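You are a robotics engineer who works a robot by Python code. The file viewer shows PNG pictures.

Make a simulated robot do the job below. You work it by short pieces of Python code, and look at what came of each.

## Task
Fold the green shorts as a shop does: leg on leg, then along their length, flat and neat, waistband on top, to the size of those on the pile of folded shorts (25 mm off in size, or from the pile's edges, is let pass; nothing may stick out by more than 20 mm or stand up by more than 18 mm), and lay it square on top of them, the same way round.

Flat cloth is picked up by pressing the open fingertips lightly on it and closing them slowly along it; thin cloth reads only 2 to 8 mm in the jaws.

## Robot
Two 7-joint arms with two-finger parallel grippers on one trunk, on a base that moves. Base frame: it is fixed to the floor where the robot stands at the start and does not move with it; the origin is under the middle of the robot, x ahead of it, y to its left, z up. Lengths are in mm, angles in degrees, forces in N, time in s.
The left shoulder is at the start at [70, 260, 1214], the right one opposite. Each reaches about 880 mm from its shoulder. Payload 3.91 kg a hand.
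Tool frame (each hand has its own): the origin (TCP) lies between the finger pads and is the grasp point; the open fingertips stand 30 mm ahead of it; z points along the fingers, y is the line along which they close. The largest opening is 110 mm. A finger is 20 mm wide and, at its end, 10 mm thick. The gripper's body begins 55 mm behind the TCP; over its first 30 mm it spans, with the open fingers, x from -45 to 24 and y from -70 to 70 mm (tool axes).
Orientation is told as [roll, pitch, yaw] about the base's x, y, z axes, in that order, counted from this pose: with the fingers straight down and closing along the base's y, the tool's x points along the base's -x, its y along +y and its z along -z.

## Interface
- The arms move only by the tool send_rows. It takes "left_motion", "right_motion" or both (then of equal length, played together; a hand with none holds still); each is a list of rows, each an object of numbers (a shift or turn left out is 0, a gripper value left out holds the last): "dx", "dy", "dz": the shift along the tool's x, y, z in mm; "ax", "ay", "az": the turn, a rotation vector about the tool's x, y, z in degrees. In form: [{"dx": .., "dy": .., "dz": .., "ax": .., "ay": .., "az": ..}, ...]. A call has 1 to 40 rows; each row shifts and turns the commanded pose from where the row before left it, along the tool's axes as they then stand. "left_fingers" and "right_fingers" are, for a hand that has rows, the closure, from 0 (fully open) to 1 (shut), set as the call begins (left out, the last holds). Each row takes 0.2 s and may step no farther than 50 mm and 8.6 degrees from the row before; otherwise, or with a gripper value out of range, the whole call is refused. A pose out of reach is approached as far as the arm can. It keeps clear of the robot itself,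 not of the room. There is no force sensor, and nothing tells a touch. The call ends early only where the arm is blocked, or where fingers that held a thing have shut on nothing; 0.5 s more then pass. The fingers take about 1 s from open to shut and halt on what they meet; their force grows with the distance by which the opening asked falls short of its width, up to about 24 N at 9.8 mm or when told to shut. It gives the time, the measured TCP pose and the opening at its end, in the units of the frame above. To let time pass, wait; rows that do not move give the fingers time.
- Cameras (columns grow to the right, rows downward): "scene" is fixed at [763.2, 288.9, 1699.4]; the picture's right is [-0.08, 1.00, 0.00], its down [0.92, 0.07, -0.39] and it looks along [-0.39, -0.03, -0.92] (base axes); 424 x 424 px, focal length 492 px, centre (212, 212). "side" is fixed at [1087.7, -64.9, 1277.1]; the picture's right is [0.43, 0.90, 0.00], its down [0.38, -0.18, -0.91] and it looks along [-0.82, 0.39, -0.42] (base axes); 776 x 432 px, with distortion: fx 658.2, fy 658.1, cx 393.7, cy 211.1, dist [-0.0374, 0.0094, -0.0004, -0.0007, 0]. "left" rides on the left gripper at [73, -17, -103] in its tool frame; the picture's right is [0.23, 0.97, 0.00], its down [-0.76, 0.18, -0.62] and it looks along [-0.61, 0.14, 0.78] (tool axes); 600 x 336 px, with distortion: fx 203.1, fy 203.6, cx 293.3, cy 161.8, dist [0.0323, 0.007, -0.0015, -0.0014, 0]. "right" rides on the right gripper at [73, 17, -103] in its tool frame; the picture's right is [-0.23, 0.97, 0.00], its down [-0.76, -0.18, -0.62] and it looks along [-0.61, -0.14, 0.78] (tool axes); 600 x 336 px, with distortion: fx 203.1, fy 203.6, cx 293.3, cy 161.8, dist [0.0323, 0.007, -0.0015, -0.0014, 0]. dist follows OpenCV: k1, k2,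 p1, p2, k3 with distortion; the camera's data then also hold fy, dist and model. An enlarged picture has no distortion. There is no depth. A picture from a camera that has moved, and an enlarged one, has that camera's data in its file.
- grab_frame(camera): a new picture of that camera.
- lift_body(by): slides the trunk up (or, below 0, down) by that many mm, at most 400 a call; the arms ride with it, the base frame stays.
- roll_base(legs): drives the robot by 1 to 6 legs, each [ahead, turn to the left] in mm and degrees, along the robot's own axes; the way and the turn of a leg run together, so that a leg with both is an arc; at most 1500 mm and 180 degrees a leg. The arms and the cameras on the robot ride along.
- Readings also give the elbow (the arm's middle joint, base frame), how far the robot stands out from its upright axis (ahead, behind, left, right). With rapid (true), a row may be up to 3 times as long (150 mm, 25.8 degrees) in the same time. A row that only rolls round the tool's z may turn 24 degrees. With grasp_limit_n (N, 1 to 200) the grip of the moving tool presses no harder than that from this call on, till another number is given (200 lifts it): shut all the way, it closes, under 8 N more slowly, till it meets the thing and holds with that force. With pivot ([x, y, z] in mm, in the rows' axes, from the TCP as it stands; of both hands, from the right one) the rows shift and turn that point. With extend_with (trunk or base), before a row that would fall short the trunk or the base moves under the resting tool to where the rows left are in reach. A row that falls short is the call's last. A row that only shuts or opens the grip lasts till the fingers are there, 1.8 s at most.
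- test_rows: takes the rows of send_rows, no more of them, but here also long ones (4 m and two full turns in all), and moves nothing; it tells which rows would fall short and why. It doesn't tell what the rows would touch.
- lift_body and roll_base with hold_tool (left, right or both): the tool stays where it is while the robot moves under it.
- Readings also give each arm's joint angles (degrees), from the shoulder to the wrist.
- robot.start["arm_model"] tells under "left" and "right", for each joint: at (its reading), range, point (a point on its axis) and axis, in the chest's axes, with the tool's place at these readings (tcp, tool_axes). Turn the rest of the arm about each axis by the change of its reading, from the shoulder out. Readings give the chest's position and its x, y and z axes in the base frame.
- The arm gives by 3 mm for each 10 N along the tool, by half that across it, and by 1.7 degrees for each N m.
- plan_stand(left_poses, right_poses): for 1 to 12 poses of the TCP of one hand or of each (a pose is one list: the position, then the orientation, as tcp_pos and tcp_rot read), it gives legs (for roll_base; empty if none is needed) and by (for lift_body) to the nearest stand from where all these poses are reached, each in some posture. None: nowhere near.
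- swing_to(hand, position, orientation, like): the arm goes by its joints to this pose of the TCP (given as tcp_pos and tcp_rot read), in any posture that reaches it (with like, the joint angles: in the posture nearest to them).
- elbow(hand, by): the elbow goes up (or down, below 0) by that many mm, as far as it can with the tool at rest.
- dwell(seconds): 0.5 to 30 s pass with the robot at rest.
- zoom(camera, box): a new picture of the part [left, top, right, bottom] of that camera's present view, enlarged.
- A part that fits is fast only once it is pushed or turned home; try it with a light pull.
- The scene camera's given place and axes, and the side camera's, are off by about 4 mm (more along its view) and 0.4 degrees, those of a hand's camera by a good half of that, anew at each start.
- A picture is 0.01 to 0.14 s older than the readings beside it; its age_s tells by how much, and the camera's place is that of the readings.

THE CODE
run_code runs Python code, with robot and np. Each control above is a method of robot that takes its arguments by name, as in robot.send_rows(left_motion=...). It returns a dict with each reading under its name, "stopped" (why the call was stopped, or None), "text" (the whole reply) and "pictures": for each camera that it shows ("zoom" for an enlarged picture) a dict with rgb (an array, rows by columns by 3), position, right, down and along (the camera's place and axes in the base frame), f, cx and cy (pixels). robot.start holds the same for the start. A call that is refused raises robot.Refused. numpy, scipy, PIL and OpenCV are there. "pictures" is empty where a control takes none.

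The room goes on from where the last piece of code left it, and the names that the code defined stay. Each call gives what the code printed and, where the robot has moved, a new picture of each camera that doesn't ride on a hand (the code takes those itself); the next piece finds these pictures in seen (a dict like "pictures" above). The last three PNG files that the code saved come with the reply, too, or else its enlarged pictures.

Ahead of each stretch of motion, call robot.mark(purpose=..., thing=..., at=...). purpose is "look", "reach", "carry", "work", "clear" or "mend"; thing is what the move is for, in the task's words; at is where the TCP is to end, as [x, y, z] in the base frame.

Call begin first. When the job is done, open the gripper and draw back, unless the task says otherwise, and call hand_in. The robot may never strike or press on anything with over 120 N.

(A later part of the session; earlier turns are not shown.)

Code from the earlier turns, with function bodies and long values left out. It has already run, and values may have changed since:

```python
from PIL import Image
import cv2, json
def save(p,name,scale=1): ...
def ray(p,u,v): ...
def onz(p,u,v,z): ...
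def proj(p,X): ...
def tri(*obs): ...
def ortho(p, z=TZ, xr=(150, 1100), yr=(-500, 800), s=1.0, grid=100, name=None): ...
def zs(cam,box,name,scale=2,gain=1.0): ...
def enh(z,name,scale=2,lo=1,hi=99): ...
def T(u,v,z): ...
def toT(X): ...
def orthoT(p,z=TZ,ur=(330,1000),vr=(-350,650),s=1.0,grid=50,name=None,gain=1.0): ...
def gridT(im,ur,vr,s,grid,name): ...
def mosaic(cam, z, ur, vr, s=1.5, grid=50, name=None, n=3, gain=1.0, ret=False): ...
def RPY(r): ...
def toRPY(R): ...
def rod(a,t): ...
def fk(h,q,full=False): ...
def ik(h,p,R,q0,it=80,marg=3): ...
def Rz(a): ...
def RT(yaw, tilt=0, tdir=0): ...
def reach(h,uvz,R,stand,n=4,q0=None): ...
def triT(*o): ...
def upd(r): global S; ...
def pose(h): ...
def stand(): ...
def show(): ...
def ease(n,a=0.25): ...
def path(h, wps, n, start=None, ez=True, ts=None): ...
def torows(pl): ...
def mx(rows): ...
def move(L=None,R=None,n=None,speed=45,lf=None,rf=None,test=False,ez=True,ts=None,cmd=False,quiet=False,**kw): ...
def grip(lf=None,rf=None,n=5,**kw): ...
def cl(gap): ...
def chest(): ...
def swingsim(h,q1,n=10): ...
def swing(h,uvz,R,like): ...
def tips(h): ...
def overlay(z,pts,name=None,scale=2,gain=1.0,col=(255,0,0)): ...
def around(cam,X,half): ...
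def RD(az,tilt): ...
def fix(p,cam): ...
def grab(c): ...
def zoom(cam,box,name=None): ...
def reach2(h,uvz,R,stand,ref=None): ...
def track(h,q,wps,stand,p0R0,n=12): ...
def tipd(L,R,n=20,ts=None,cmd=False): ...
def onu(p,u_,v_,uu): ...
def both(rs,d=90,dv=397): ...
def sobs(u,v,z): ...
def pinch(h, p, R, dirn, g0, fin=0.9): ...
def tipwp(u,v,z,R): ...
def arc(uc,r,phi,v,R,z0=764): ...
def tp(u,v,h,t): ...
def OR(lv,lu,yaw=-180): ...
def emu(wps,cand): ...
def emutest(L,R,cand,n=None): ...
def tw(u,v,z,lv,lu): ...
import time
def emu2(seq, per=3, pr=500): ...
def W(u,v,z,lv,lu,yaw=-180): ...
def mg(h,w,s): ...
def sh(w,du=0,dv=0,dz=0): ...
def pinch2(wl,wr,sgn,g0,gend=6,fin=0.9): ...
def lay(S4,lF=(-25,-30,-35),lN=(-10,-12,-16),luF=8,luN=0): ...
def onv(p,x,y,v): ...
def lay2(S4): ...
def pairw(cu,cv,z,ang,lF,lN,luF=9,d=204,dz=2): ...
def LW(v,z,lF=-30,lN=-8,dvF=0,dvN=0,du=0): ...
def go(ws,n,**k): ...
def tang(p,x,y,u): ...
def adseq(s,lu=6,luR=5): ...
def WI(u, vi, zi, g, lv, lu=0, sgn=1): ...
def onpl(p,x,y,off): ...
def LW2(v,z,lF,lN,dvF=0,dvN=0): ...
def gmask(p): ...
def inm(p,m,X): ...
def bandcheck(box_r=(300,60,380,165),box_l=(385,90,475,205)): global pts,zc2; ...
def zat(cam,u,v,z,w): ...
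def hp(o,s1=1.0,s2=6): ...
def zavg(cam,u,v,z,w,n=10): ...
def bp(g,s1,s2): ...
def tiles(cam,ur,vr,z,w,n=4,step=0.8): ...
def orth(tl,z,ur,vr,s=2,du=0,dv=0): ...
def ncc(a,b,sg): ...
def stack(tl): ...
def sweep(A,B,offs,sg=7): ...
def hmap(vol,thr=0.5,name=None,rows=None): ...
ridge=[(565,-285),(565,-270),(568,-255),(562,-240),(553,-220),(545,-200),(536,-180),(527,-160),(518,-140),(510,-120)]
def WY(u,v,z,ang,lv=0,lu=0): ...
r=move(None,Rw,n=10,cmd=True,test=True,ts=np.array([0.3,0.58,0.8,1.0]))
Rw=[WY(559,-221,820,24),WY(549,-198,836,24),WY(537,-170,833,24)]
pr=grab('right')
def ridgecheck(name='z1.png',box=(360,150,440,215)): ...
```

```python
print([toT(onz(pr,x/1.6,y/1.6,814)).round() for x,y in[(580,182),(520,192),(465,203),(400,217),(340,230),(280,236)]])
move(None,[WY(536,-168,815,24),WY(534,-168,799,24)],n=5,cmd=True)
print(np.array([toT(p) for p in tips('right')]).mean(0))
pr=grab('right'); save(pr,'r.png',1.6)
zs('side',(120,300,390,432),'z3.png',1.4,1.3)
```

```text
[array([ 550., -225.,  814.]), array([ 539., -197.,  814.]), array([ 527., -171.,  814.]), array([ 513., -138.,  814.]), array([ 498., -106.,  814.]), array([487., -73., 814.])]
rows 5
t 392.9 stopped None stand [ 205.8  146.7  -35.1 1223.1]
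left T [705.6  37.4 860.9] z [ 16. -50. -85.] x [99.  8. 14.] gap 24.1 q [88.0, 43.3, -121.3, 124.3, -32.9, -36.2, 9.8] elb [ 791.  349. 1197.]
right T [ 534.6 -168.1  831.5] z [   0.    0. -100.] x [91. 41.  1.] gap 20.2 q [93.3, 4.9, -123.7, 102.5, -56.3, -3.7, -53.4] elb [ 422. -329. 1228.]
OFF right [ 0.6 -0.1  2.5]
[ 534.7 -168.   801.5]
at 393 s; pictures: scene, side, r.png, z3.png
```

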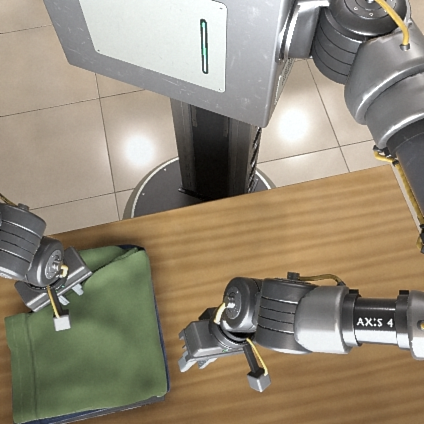

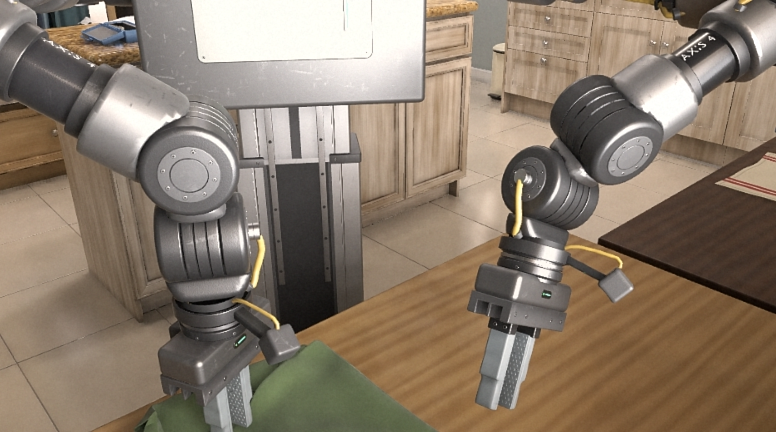

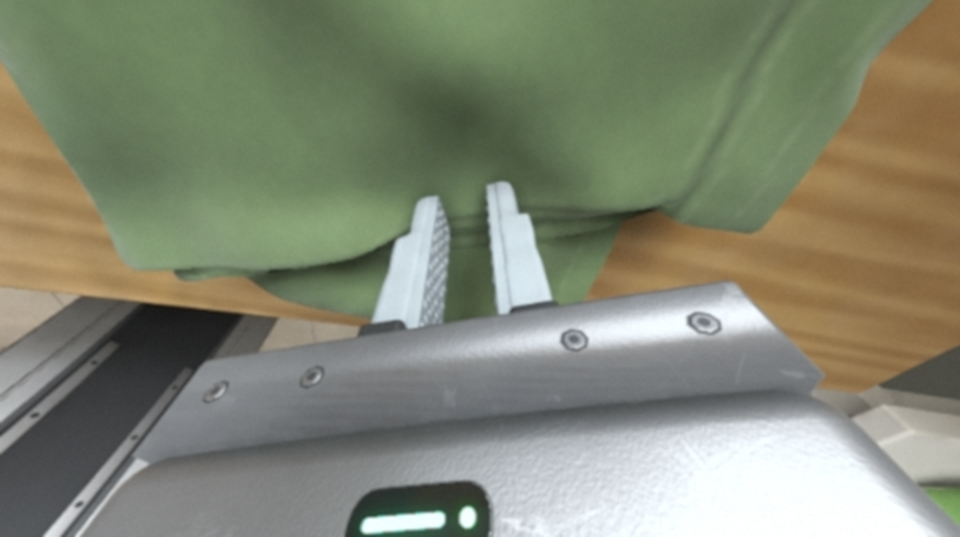

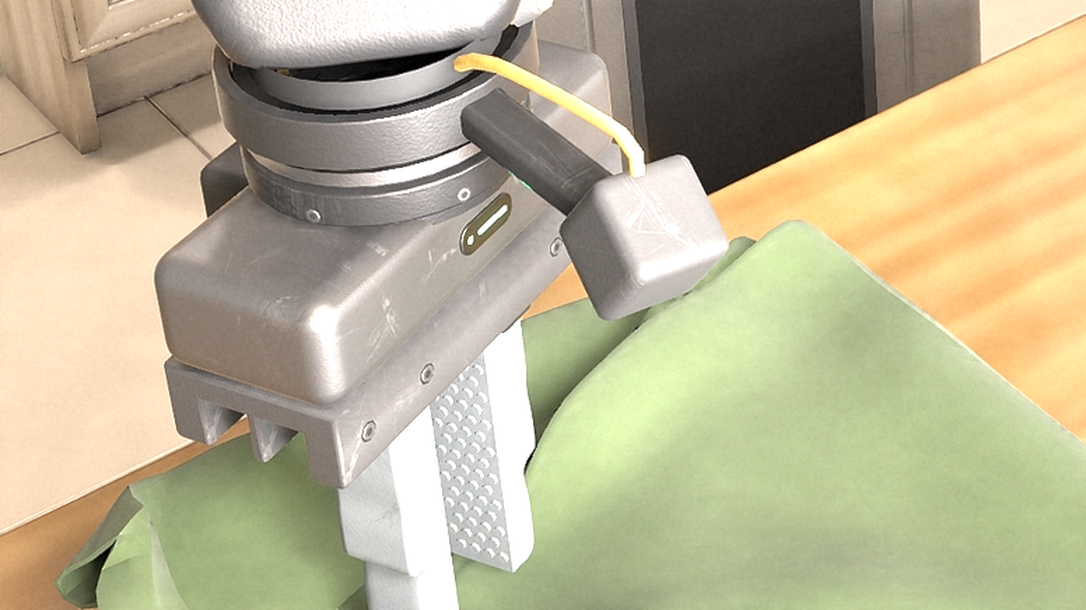

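```python
Rw=[WY(535,-168,820,24),WY(524,-142,838,23),WY(513,-113,836,21)]
robot.mark(purpose='work',thing='green shorts (side seam)',at=list(T(*Rw[-1][0])))
move(None,Rw,n=6,cmd=True)
pr=grab('right'); save(pr,'r.png',1.6)
zs('side',(120,300,390,432),'z3.png',1.4,1.3)
ridgecheck()
```

```text
rows 6
t 394.7 stopped None stand [ 205.8  146.7  -35.1 1223. ]
left T [705.7  37.  860.8] z [ 16. -50. -85.] x [99.  8. 14.] gap 24.1 q [88.1, 43.3, -121.3, 124.3, -32.9, -36.2, 9.9] elb [ 791.  349. 1197.]
right T [ 512.4 -113.5  866.1] z [   0.   -0. -100.] x [93. 36.  0.] gap 20.2 q [96.0, 0.4, -118.7, 111.7, -61.2, -4.8, -37.5] elb [ 439. -303. 1248.]
at 395 s; pictures: scene, side, r.png, z3.png, z1.png
```

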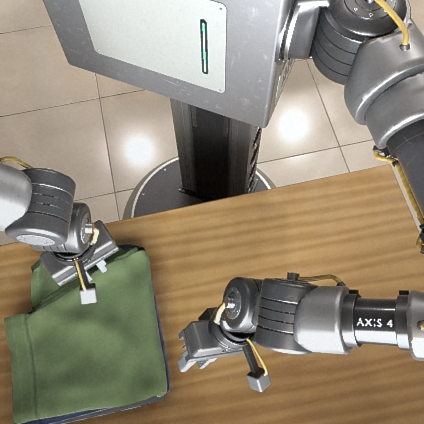

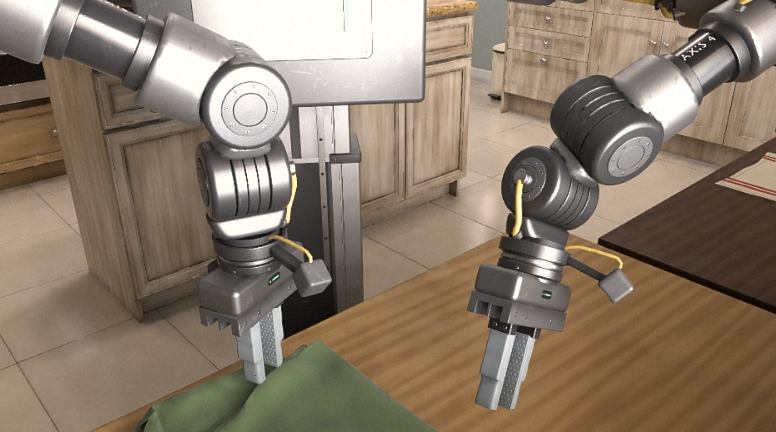

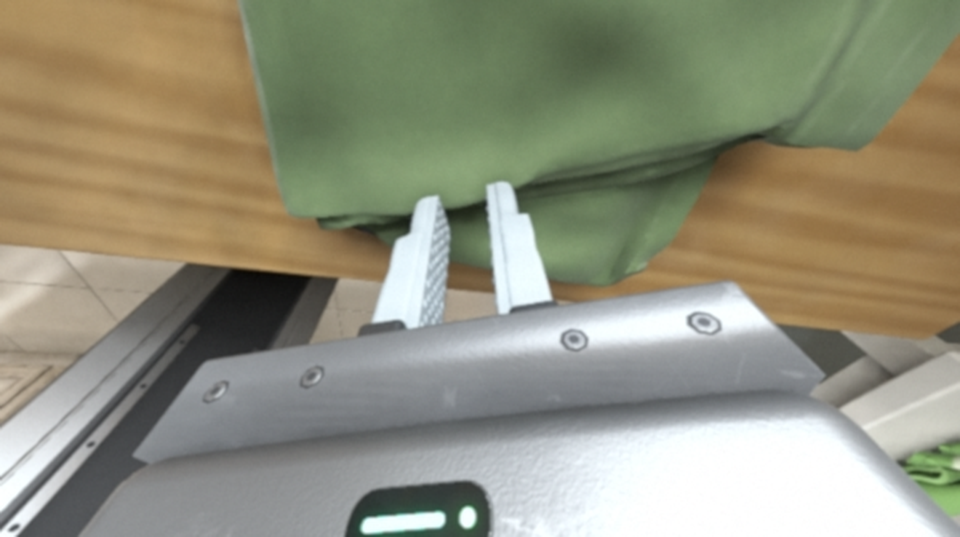

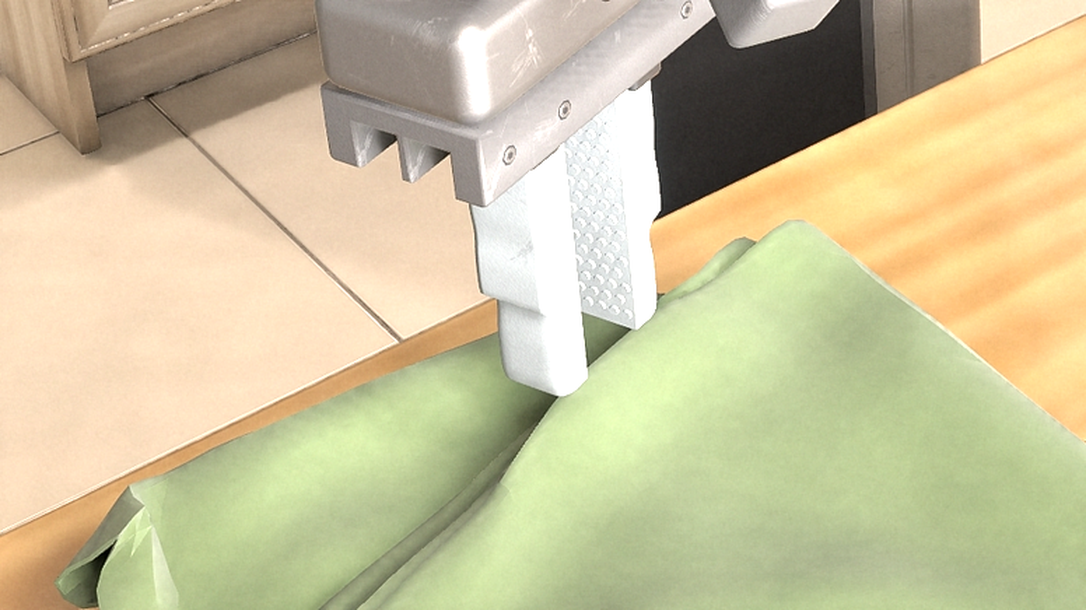

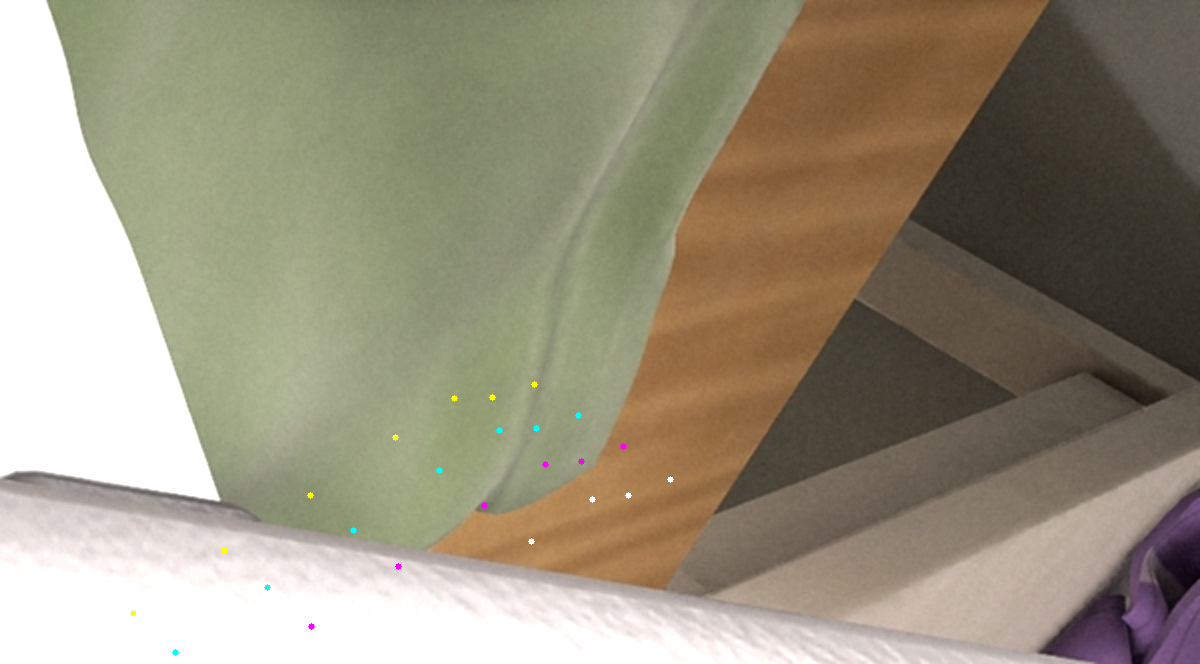

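```python
t0=time.time()
ur,vr=(445,655),(-300,-10)
TR=tiles('right',(445,650),(-295,-15),808,130,n=3); TD=tiles('side',(445,650),(-295,-15),808,170,n=4); TS=tiles('scene',(445,650),(-295,-15),808,100,n=4)
RS,RM=stack(TR); DS,DM=stack(TD); SS,SM=stack(TS); print(len(TR),len(TD),len(TS),time.time()-t0)
_,sc=sweep(RS,DS,[(0,d) for d in range(-20,21,2)]); print((sc*100).round(1))
_,sc=sweep(SS,RS,[(d,0) for d in range(-16,5,2)]); print((sc*100).round(1))
```

```text
15 6 4 57.800811767578125
[3.2 3.4 3.6 3.8 5.2 6.5 5.1 3.7 3.3 3.4 3.3 3.2 3.  2.7 2.6 2.4 2.3 2.3 2.1 1.8 1.8]
[ 8.3  9.4 12.9 16.2 14.2  8.2  5.2  3.6  2.5  2.8  3.3]
at 395 s; pictures: 1441_zoom.png, 1442_zoom.png, 1443_zoom.png
```

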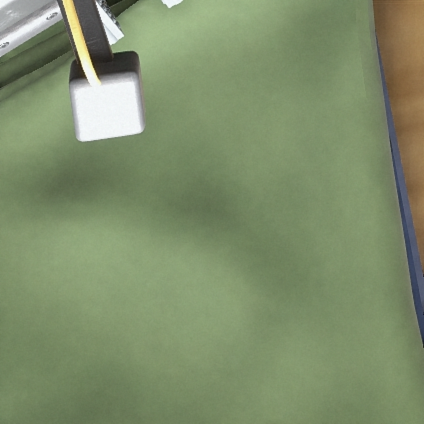

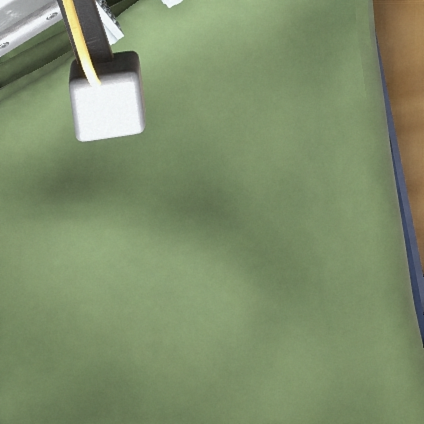

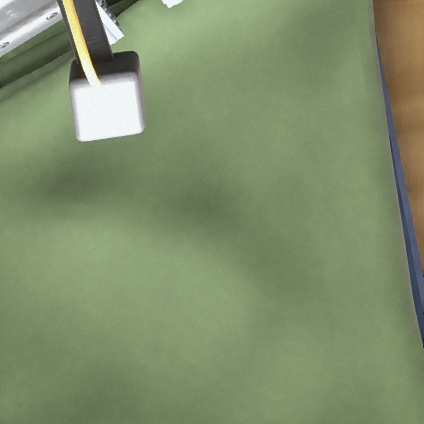

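```python
vol1,_=sweep(RS,DS,[(0,d) for d in range(-12,-7)]); vol2,_=sweep(SS,RS,[(d,0) for d in range(-13,-6)])
z1_,c1_=hmap(vol1,0.45,'z1.png'); z2_,c2_=hmap(vol2,0.45,'z2.png')
```

```text
at 395 s; pictures: z1.png, z2.png
```

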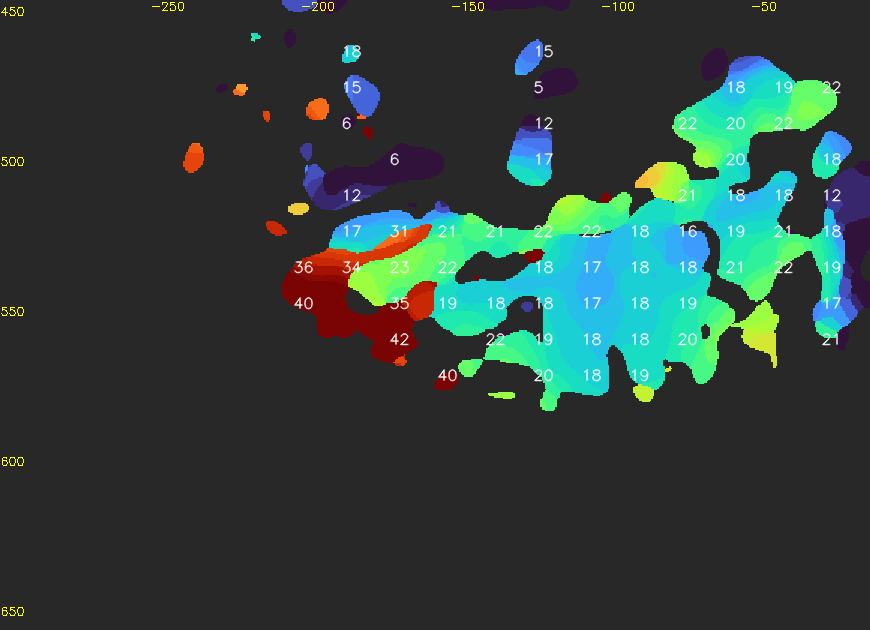

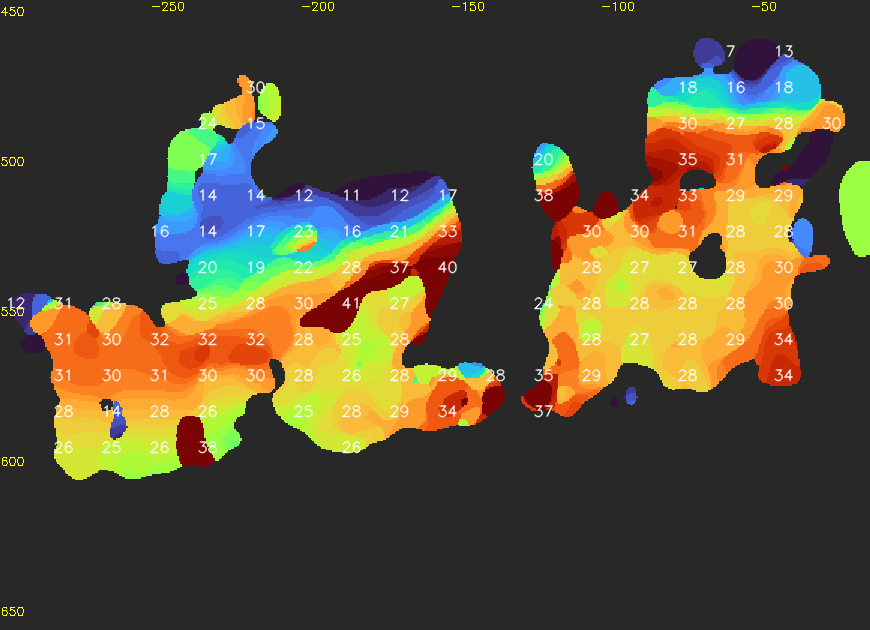

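```python
Rw=[WY(511,-109,815,22),WY(509,-109,799,22)]
robot.mark(purpose='work',thing='green shorts (side seam)',at=list(T(*Rw[-1][0])))
move(None,Rw,n=5,cmd=True)
print(np.array([toT(p) for p in tips('right')]).mean(0))
pr=grab('right'); save(pr,'r.png',1.6)
```

```text
rows 5
t 396.0 stopped None stand [ 205.8  146.7  -35.1 1223.1]
left T [705.6  37.2 861. ] z [ 16. -50. -85.] x [99.  8. 14.] gap 24.1 q [88.0, 43.3, -121.3, 124.3, -32.9, -36.2, 9.9] elb [ 791.  349. 1197.]
right T [ 509.1 -108.7  831.1] z [   0.   -0. -100.] x [93. 37.  0.] gap 20.2 q [91.6, -0.7, -121.1, 108.8, -59.9, -8.3, -40.0] elb [ 443. -298. 1218.]
OFF right [0.1 0.3 2.1]
[ 509.2 -108.8  801.1]
at 396 s; pictures: scene, side, r.png
```

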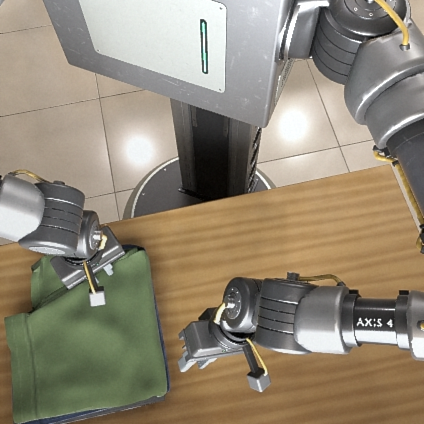

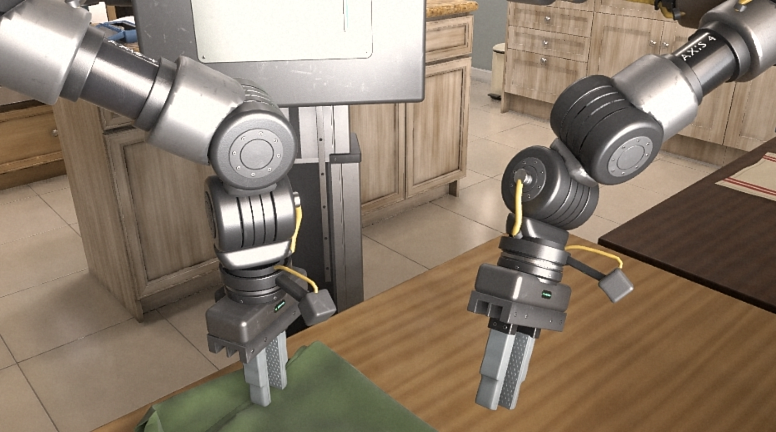

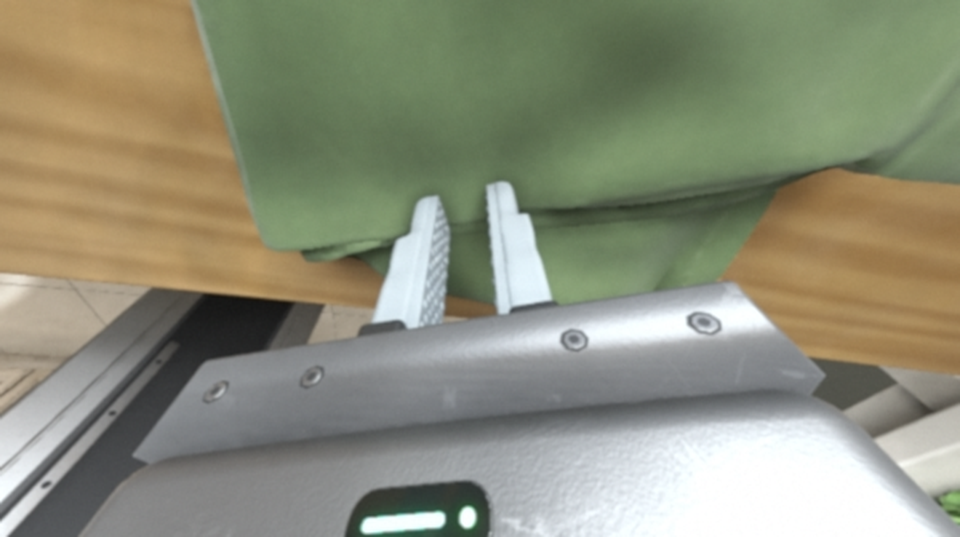

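```python
Rw=[WY(510,-109,822,22),WY(505,-150,852,14,10),WY(495,-215,852,2,26)]
robot.mark(purpose='clear',thing='green shorts',at=list(T(*Rw[-1][0])))
r=move(None,Rw,n=10,cmd=True,test=True)
if 'every row' in r['text']:
    move(None,Rw,n=10,cmd=True)
    pr=grab('right'); save(pr,'r.png',1.6)
    zd=zs('side',(110,330,330,432),'z3.png',1.5,1.3)
    q=proj(pr,np.array([T(480,-232,800)]))[0]; print(q)
    zr=zs('right',(int(q[0]-80),int(q[1]-50),int(q[0]+80),int(q[1]+40)),'z1.png',1.8,1.3)
```

```text
10 [22.3  4.4] every row is in reach
rows 10
t 398.6 stopped None stand [ 205.8  146.7  -35.1 1223. ]
left T [705.7  37.1 860.8] z [ 16. -50. -85.] x [99.  8. 14.] gap 24.1 q [88.1, 43.4, -121.3, 124.3, -32.9, -36.2, 9.9] elb [ 791.  349. 1197.]
right T [ 494.8 -228.1  880. ] z [ -1.  44. -90.] x [100.   4.   1.] gap 20.2 q [91.8, 30.2, -114.8, 103.8, -50.8, 16.8, -52.9] elb [ 300. -439. 1221.]
[336.7 113. ]
at 399 s; pictures: scene, side, r.png, z3.png, z1.png
```

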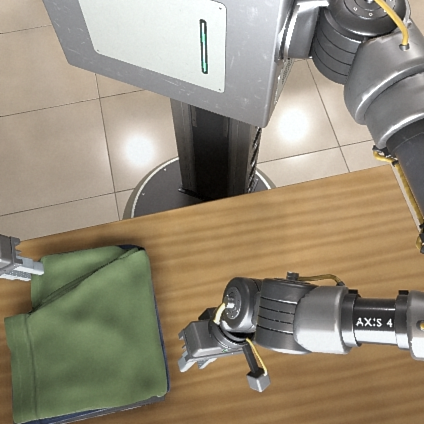

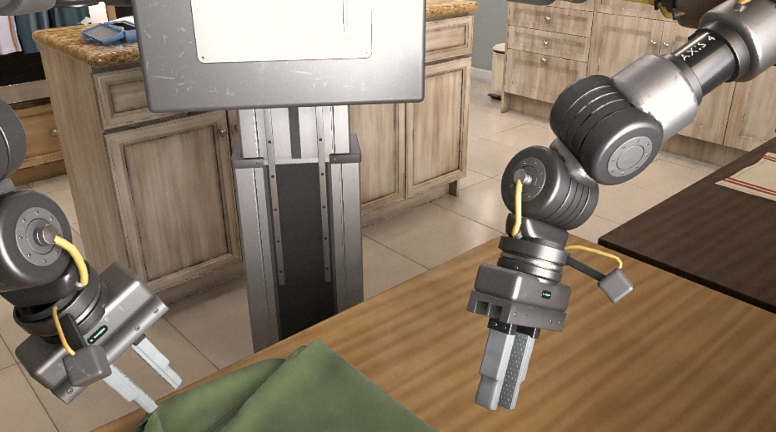

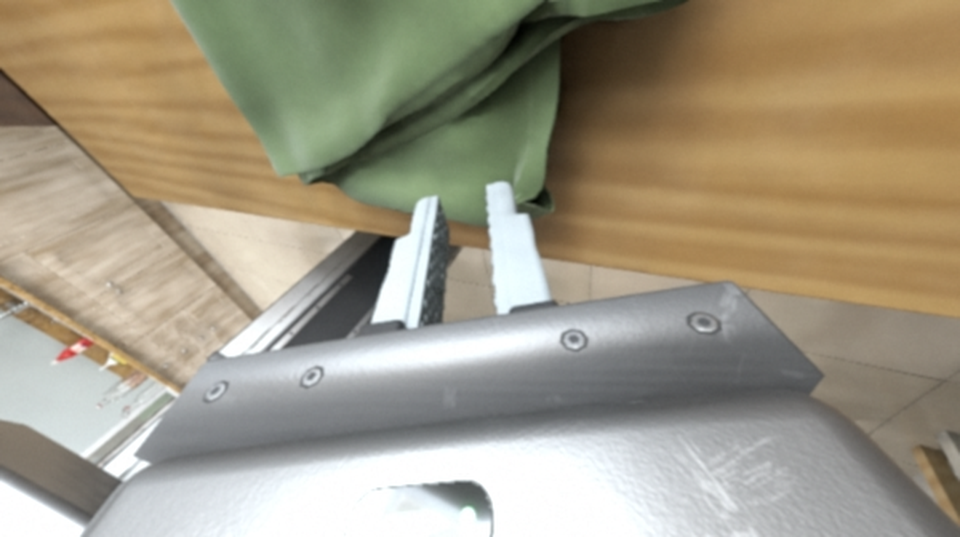

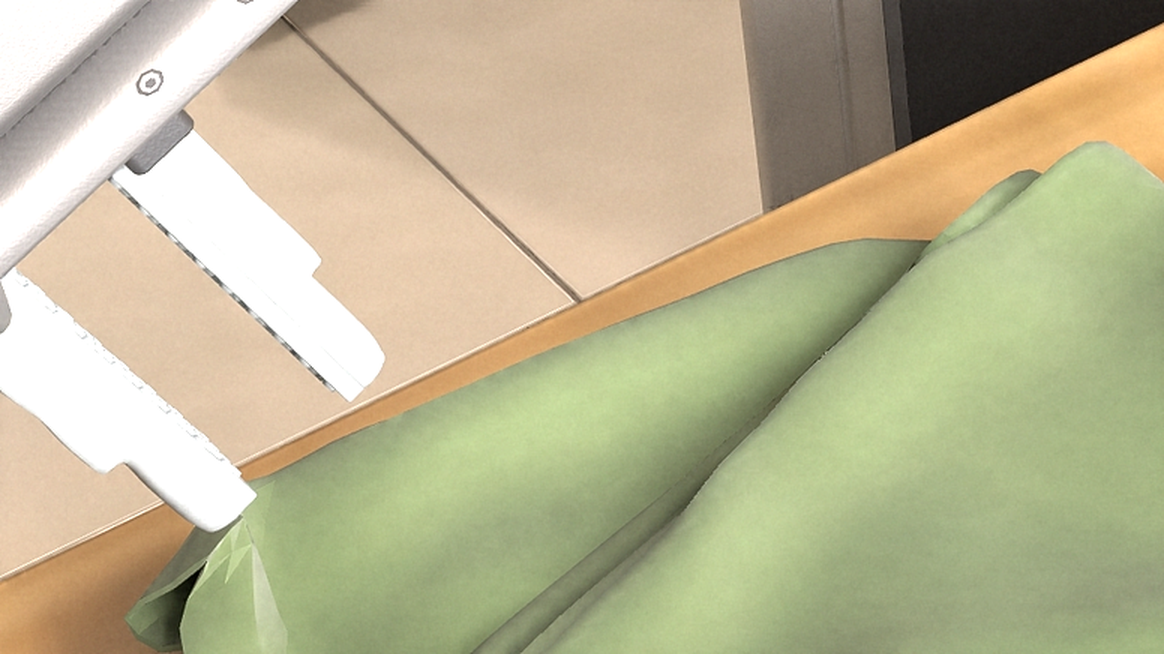

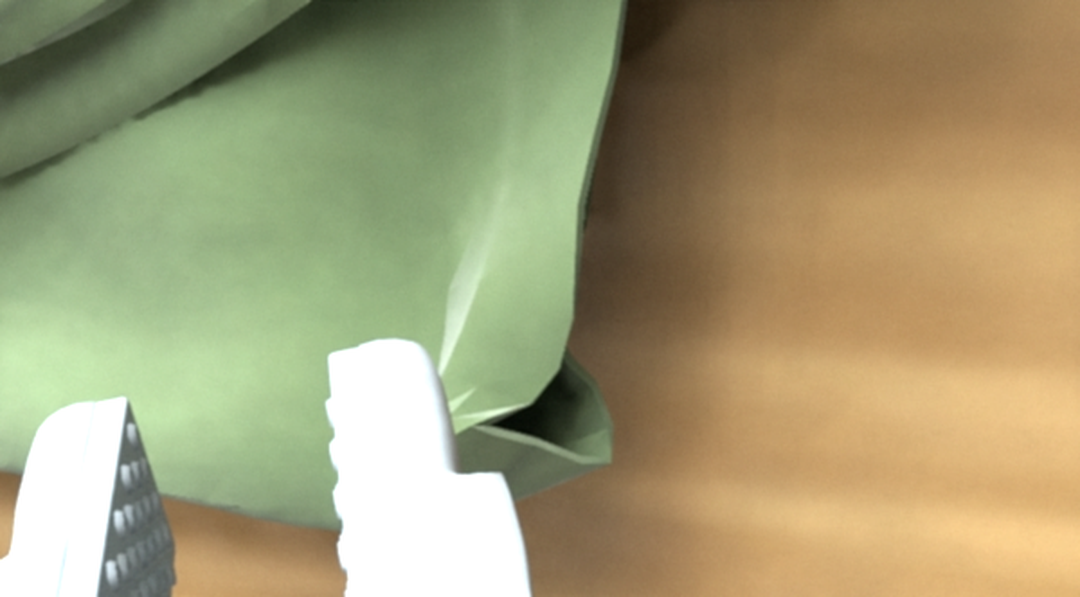

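```python
zc0=zoom('scene',[0,245,110,355])
print('hem corner r+side',triT((zr,611/1.8,461/1.8),(zd,126/1.5,618/1.5)),' +scene',triT((zr,611/1.8,461/1.8),(zd,126/1.5,618/1.5),(zc0,238/2,170/2)))
print('notch r+side',triT((zr,458/1.8,428/1.8),(zd,243/1.5,520/1.5)),' r+scene',triT((zr,458/1.8,428/1.8),(zc0,303/2,172/2)))
t0=time.time()
ur,vr=(440,650),(-300,-10)
TR=tiles('right',(440,640),(-295,-15),808,120,n=4); TD=tiles('side',(440,640),(-295,-15),808,170,n=4); TS=tiles('scene',(440,640),(-295,-15),808,100,n=4)
ZS=np.arange(784,828,0.8)
RS,RM=stack(TR); DS,DM=stack(TD); SS,SM=stack(TS); print(len(TR),len(TD),len(TS),time.time()-t0)
_,sc=sweep(RS,DS,[(d,0) for d in range(-20,21,2)]); print((sc*100).round(1))
_,sc=sweep(SS,RS,[(d,0) for d in range(-16,5,2)]); print((sc*100).round(1))
save(grab('right'),'r.png',1)
```

```text
hem corner r+side (array([ 459. , -242.3,  797.2]), [3.0, 3.0])  +scene (array([ 462.8, -241.9,  798.7]), [3.1, 4.2, 4.3])
notch r+side (array([ 478.6, -226.6,  822.4]), [0.2, 0.2])  r+scene (array([ 472.7, -221.2,  809.5]), [2.0, 2.0])
12 6 4 54.46497058868408
[5.4 5.5 5.7 6.  6.3 6.2 6.2 6.1 6.3 6.4 6.9 6.8 6.8 6.9 6.7 6.5 6.3 6.4 6.4 5.9 5.9]
[11.3 11.4 11.6 12.9 15.1 15.  12.5 12.1 11.8 10.9 10. ]
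at 399 s; pictures: r.png
```

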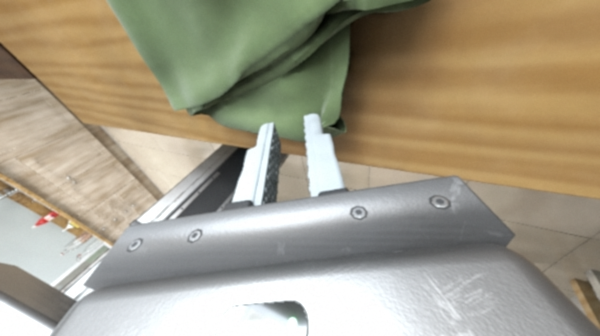

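```python
vol2,_=sweep(SS,RS,[(d,0) for d in range(-9,-4)]); z2_,c2_=hmap(vol2,0.42,'z2.png')
vol3,_=sweep(SS,DS,[(d,0) for d in range(-18,-10)]); z3_,c3_=hmap(vol3,0.42,'z3.png')
```

```text
at 399 s; pictures: z2.png, z3.png
```

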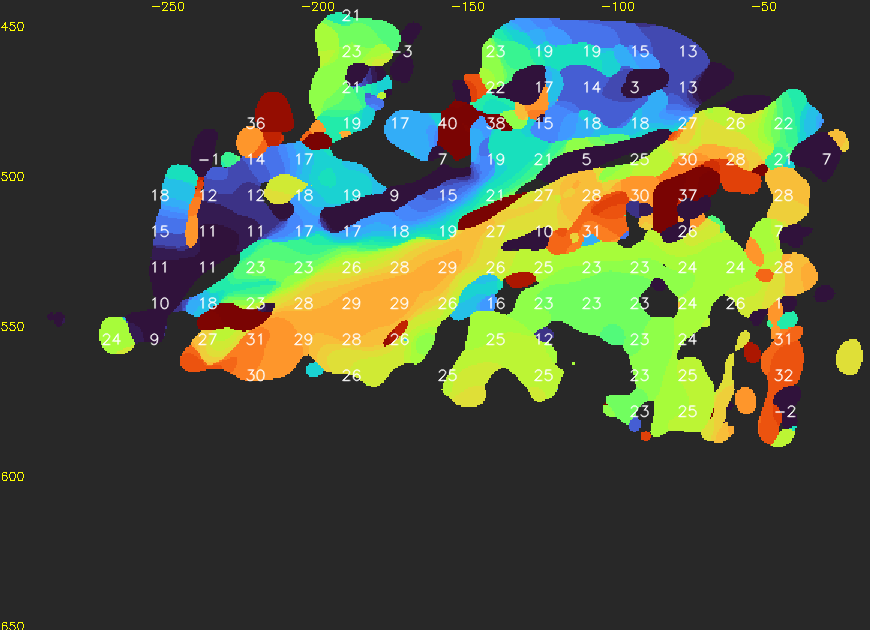

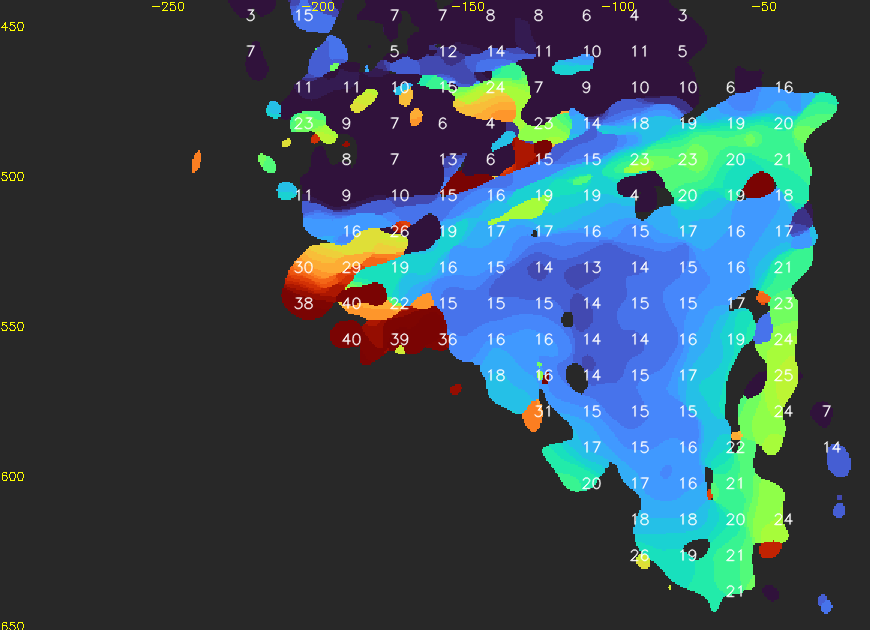

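```python
t0=time.time()
ur,vr=(600,760),(-300,-10)
TL=tiles('left',(600,755),(-295,-15),808,100,n=5); TS=tiles('scene',(600,755),(-295,-15),808,90,n=5)
ZS=np.arange(792,832,0.5)
LS,LM=stack(TL); SS,SM=stack(TS); print(len(TL),len(TS),time.time()-t0)
_,sc=sweep(SS,LS,[(d,0) for d in range(-16,9,2)]); print((sc*100).round(1))
d0=-16+2*int(sc.argmax())
vol,_=sweep(SS,LS,[(d,0) for d in range(d0-3,d0+4)]); z4,c4=hmap(vol,0.42,'z1.png')
zs('left',(290,55,470,160),'z2.png',2,1.2)
```

```text
6 6 28.597731113433838
[0.4 0.2 0.8 0.8 1.6 4.6 3.2 0.8 0.7 0.5 0.4 0.5 0.6]
at 399 s; pictures: z1.png, z2.png
```

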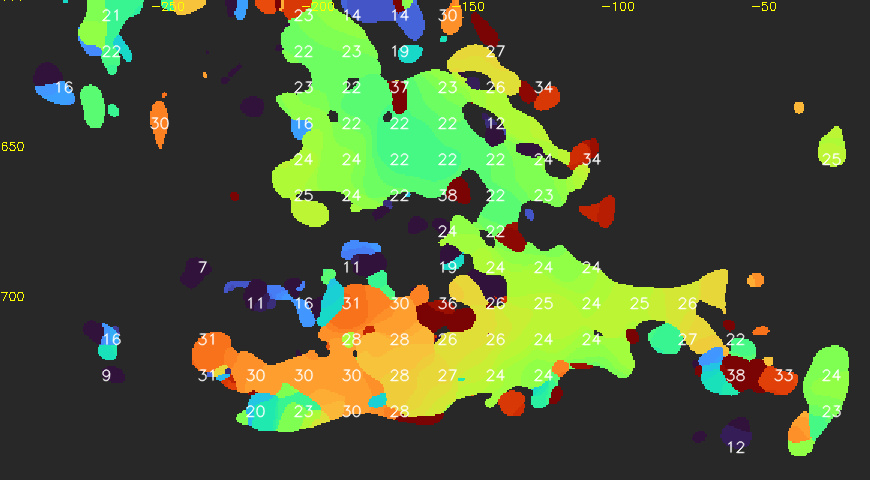

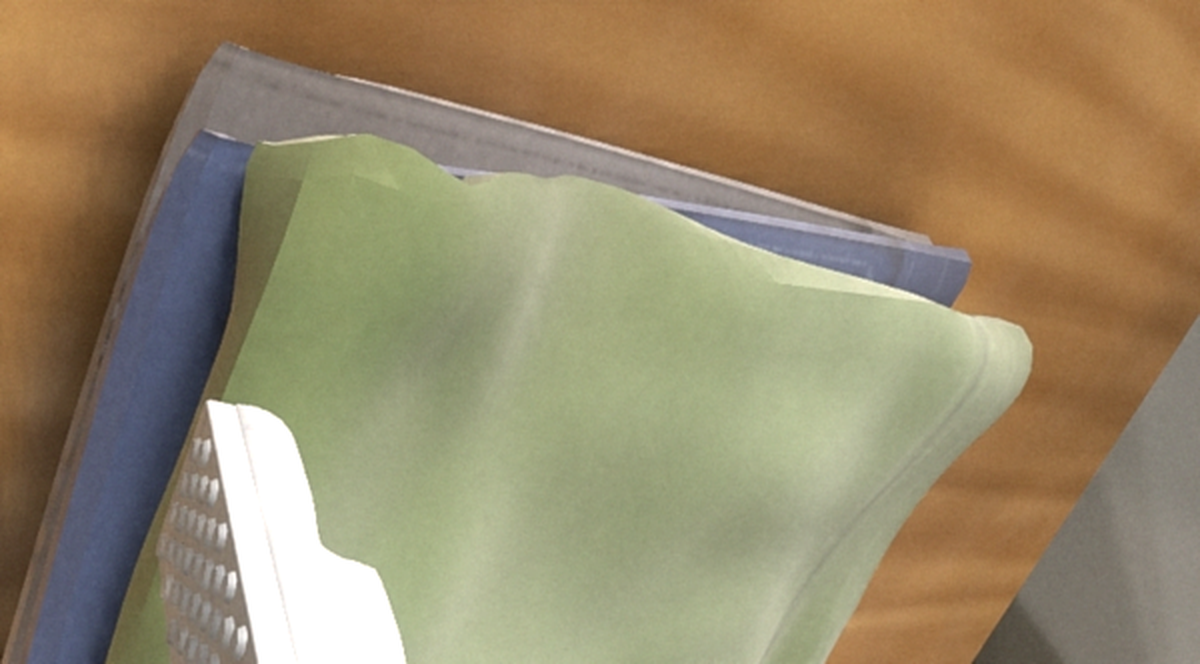

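```python
for ang in (90,-90):
    Lw=[WY(660,0,858,ang*0.35,-14,5),WY(595,-26,848,ang*0.8),WY(574,-31,828,ang),WY(573,-31,799,ang)]
    Rw=[WY(570,-215,862,0,18),WY(690,-210,856,0,4),WY(724,-210,830,0,0),WY(724,-210,800,0,0)]
    print(ang); move(Lw,Rw,n=20,cmd=True,test=True,ts=np.array([0.27,0.56,0.78,1.0]))
    Lw2=Lw+[WY(573,-31,826,ang),WY(645,-33,826,ang),WY(645,-33,799,ang),WY(645,-33,826,ang),WY(717,-36,826,ang),WY(717,-36,799,ang)]
    move(Lw2,None,n=40,cmd=True,test=True)
```

```text
90
20 [28.9  8.7] every row is in reach
40 [33.2  4.3] every row is in reach
-90
20 [28.9  9. ] every row is in reach
40 [36.   4.4] every row is in reach
at 399 s; pictures: scene, side
```

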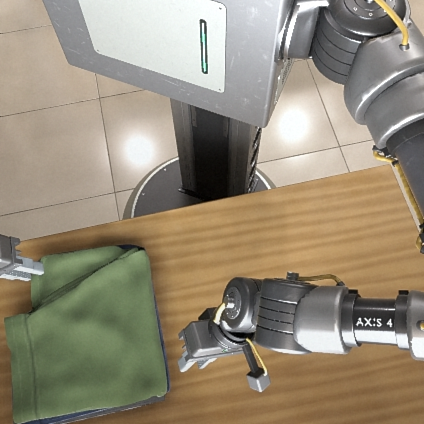

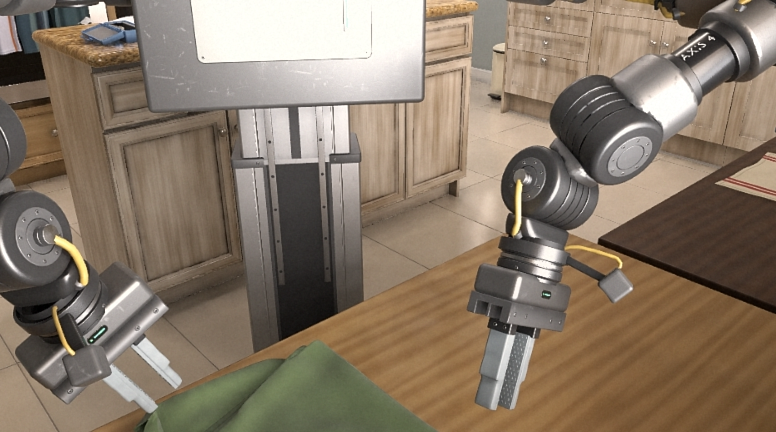

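```python
ang=90
Lw=[WY(660,0,858,ang*0.35,-14,5),WY(595,-26,848,ang*0.8),WY(574,-31,828,ang),WY(573,-31,799.5,ang)]
Rw=[WY(570,-215,862,0,20),WY(690,-210,856,0,11),WY(726,-210,830,0,8),WY(727,-210,800.5,0,8)]
robot.mark(purpose='work',thing='green shorts (fold and far edge)',at=list(T(*Lw[-1][0])))
ts=np.array([0.29,0.59,0.8,1.0])
r=move(Lw,Rw,n=20,cmd=True,test=True,ts=ts)
move(Lw,Rw,n=20,cmd=True,ts=ts,lf=cl(26),rf=cl(34))
print(np.array([toT(p) for p in tips('left')]).mean(0),np.array([toT(p) for p in tips('right')]).mean(0))
save(grab('left'),'l.png',1.6); save(grab('right'),'r.png',1.6)
```

```text
20 [27.6  8.4] every row is in reach
rows 20
t 403.3 stopped None stand [ 205.8  146.7  -35.1 1222.5]
left T [572.9 -31.6 830.5] z [   0.   -0. -100.] x [ -0. 100.  -0.] gap 23.6 q [88.3, 5.6, -116.4, 110.1, -65.4, -10.6, 137.6] elb [ 729.  111. 1198.]
right T [ 726.7 -214.3  832.2] z [  0.  14. -99.] x [100.   0.   0.] gap 34.0 q [84.4, -18.3, -140.7, 28.5, -50.8, 44.9, -60.2] elb [ 480. -193. 1164.]
OFF right [-0.3 -0.1  2. ]
[573.  -31.7 800.5] [ 726.8 -210.1  802.5]
at 403 s; pictures: scene, side, l.png, r.png
```

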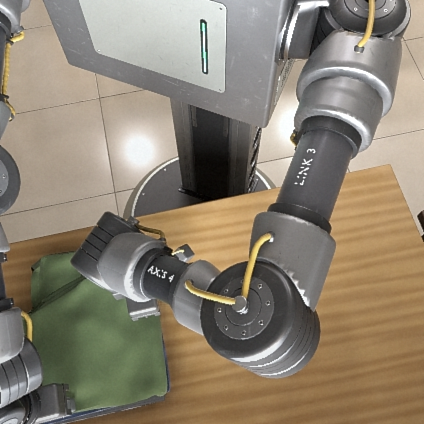

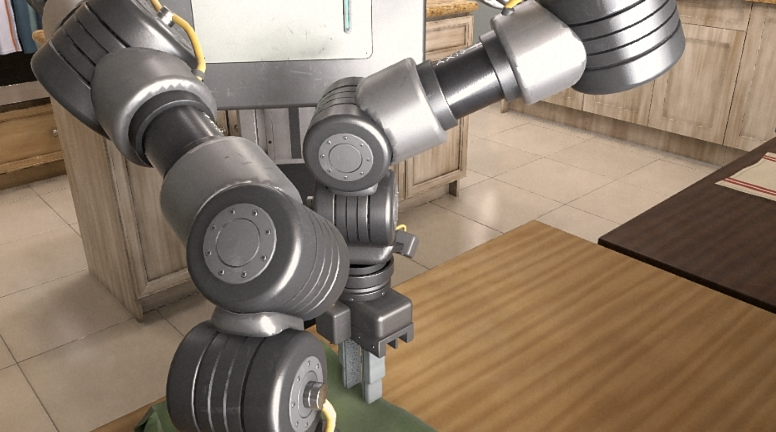

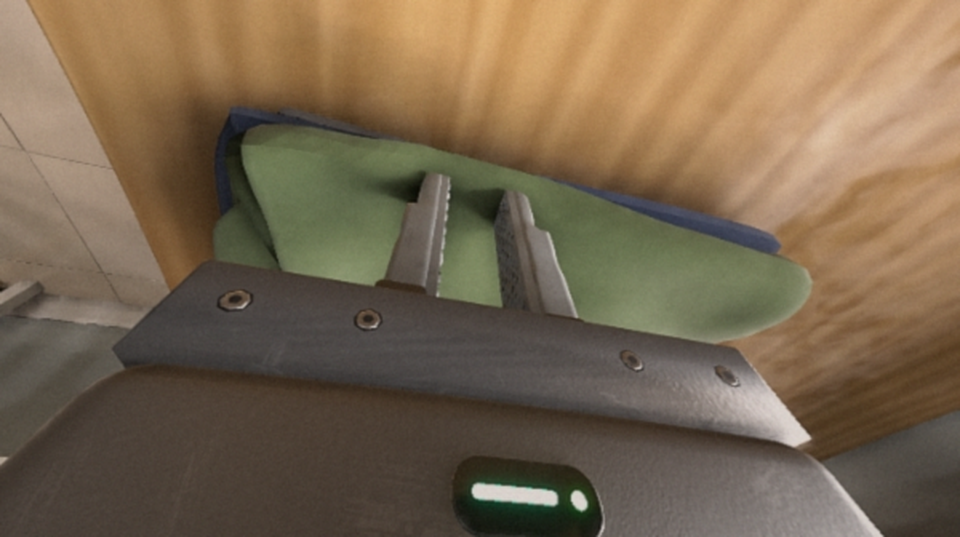

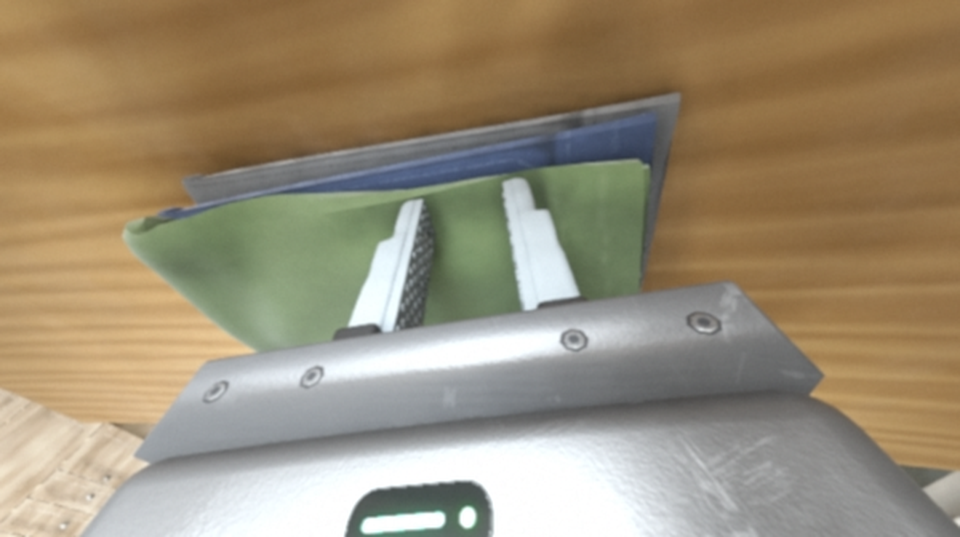

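```python
Lw=[WY(574,-31,823,ang),WY(609,-32,835,ang),WY(645,-33,823,ang),WY(645,-33,798.5,ang)]
Rw=[WY(726,-211,830,0,8),WY(705,-245,868,0,13),WY(660,-300,895,0,21),WY(625,-335,900,0,25)]
robot.mark(purpose='work',thing='green shorts (fold)',at=list(T(*Lw[-1][0])))
ts=np.array([0.28,0.48,0.68,1.0])
r=move(Lw,Rw,n=10,cmd=True,test=True,ts=ts)
if 'every row' in r['text']:
    move(Lw,Rw,n=10,cmd=True,ts=ts,rf=0)
    print(np.array([toT(p) for p in tips('left')]).mean(0))
    pl=grab('left'); save(pl,'l.png',1.6); save(grab('right'),'r.png',1.6)
```

```text
10 [51.7  4.8] every row is in reach
Traceback (most recent call last):
  File "code210", line 7, in <module>
    move(Lw,Rw,n=10,cmd=True,ts=ts,rf=0)
    ~~~~^^^^^^^^^^^^^^^^^^^^^^^^^^^^^^^^
  File "code12", line 38, in move
    r=upd(robot.send_rows(**a,**kw))
          ~~~~~~~~~~~~~~~^^^^^^^^^^
Refused: row 6 steps farther than a row can; nothing moved
at 403 s; pictures: scene, side
```

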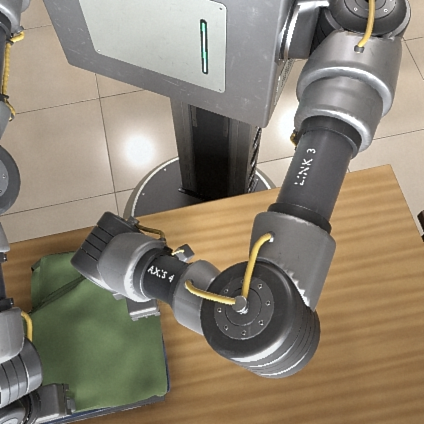

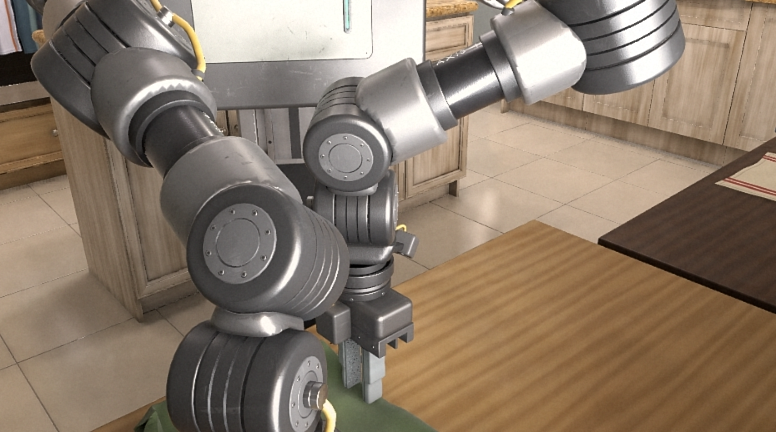

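```python
Rw=[WY(726,-211,830,0,8),WY(708,-240,865,0,12),WY(675,-280,888,0,18),WY(645,-315,898,0,23)]
move(Lw,Rw,n=11,cmd=True,ts=ts)
print(np.array([toT(p) for p in tips('left')]).mean(0))
pl=grab('left'); save(pl,'l.png',1.6); save(grab('right'),'r.png',1.6)
```

```text
rows 11
t 406.2 stopped None stand [ 205.8  146.7  -35.1 1225. ]
left T [644.8 -32.8 830.3] z [  -0.    0. -100.] x [  0. 100.   0.] gap 24.8 q [89.2, 11.8, -117.4, 101.6, -63.0, -6.0, 123.4] elb [ 749.  146. 1205.]
right T [ 644.1 -326.4  926.5] z [ -0.  39. -92.] x [100.  -0.  -0.] gap 34.0 q [96.4, 8.3, -126.9, 52.6, -55.9, 48.6, -71.7] elb [ 407. -348. 1249.]
[644.8 -32.8 800.3]
at 406 s; pictures: scene, side, l.png, r.png
```

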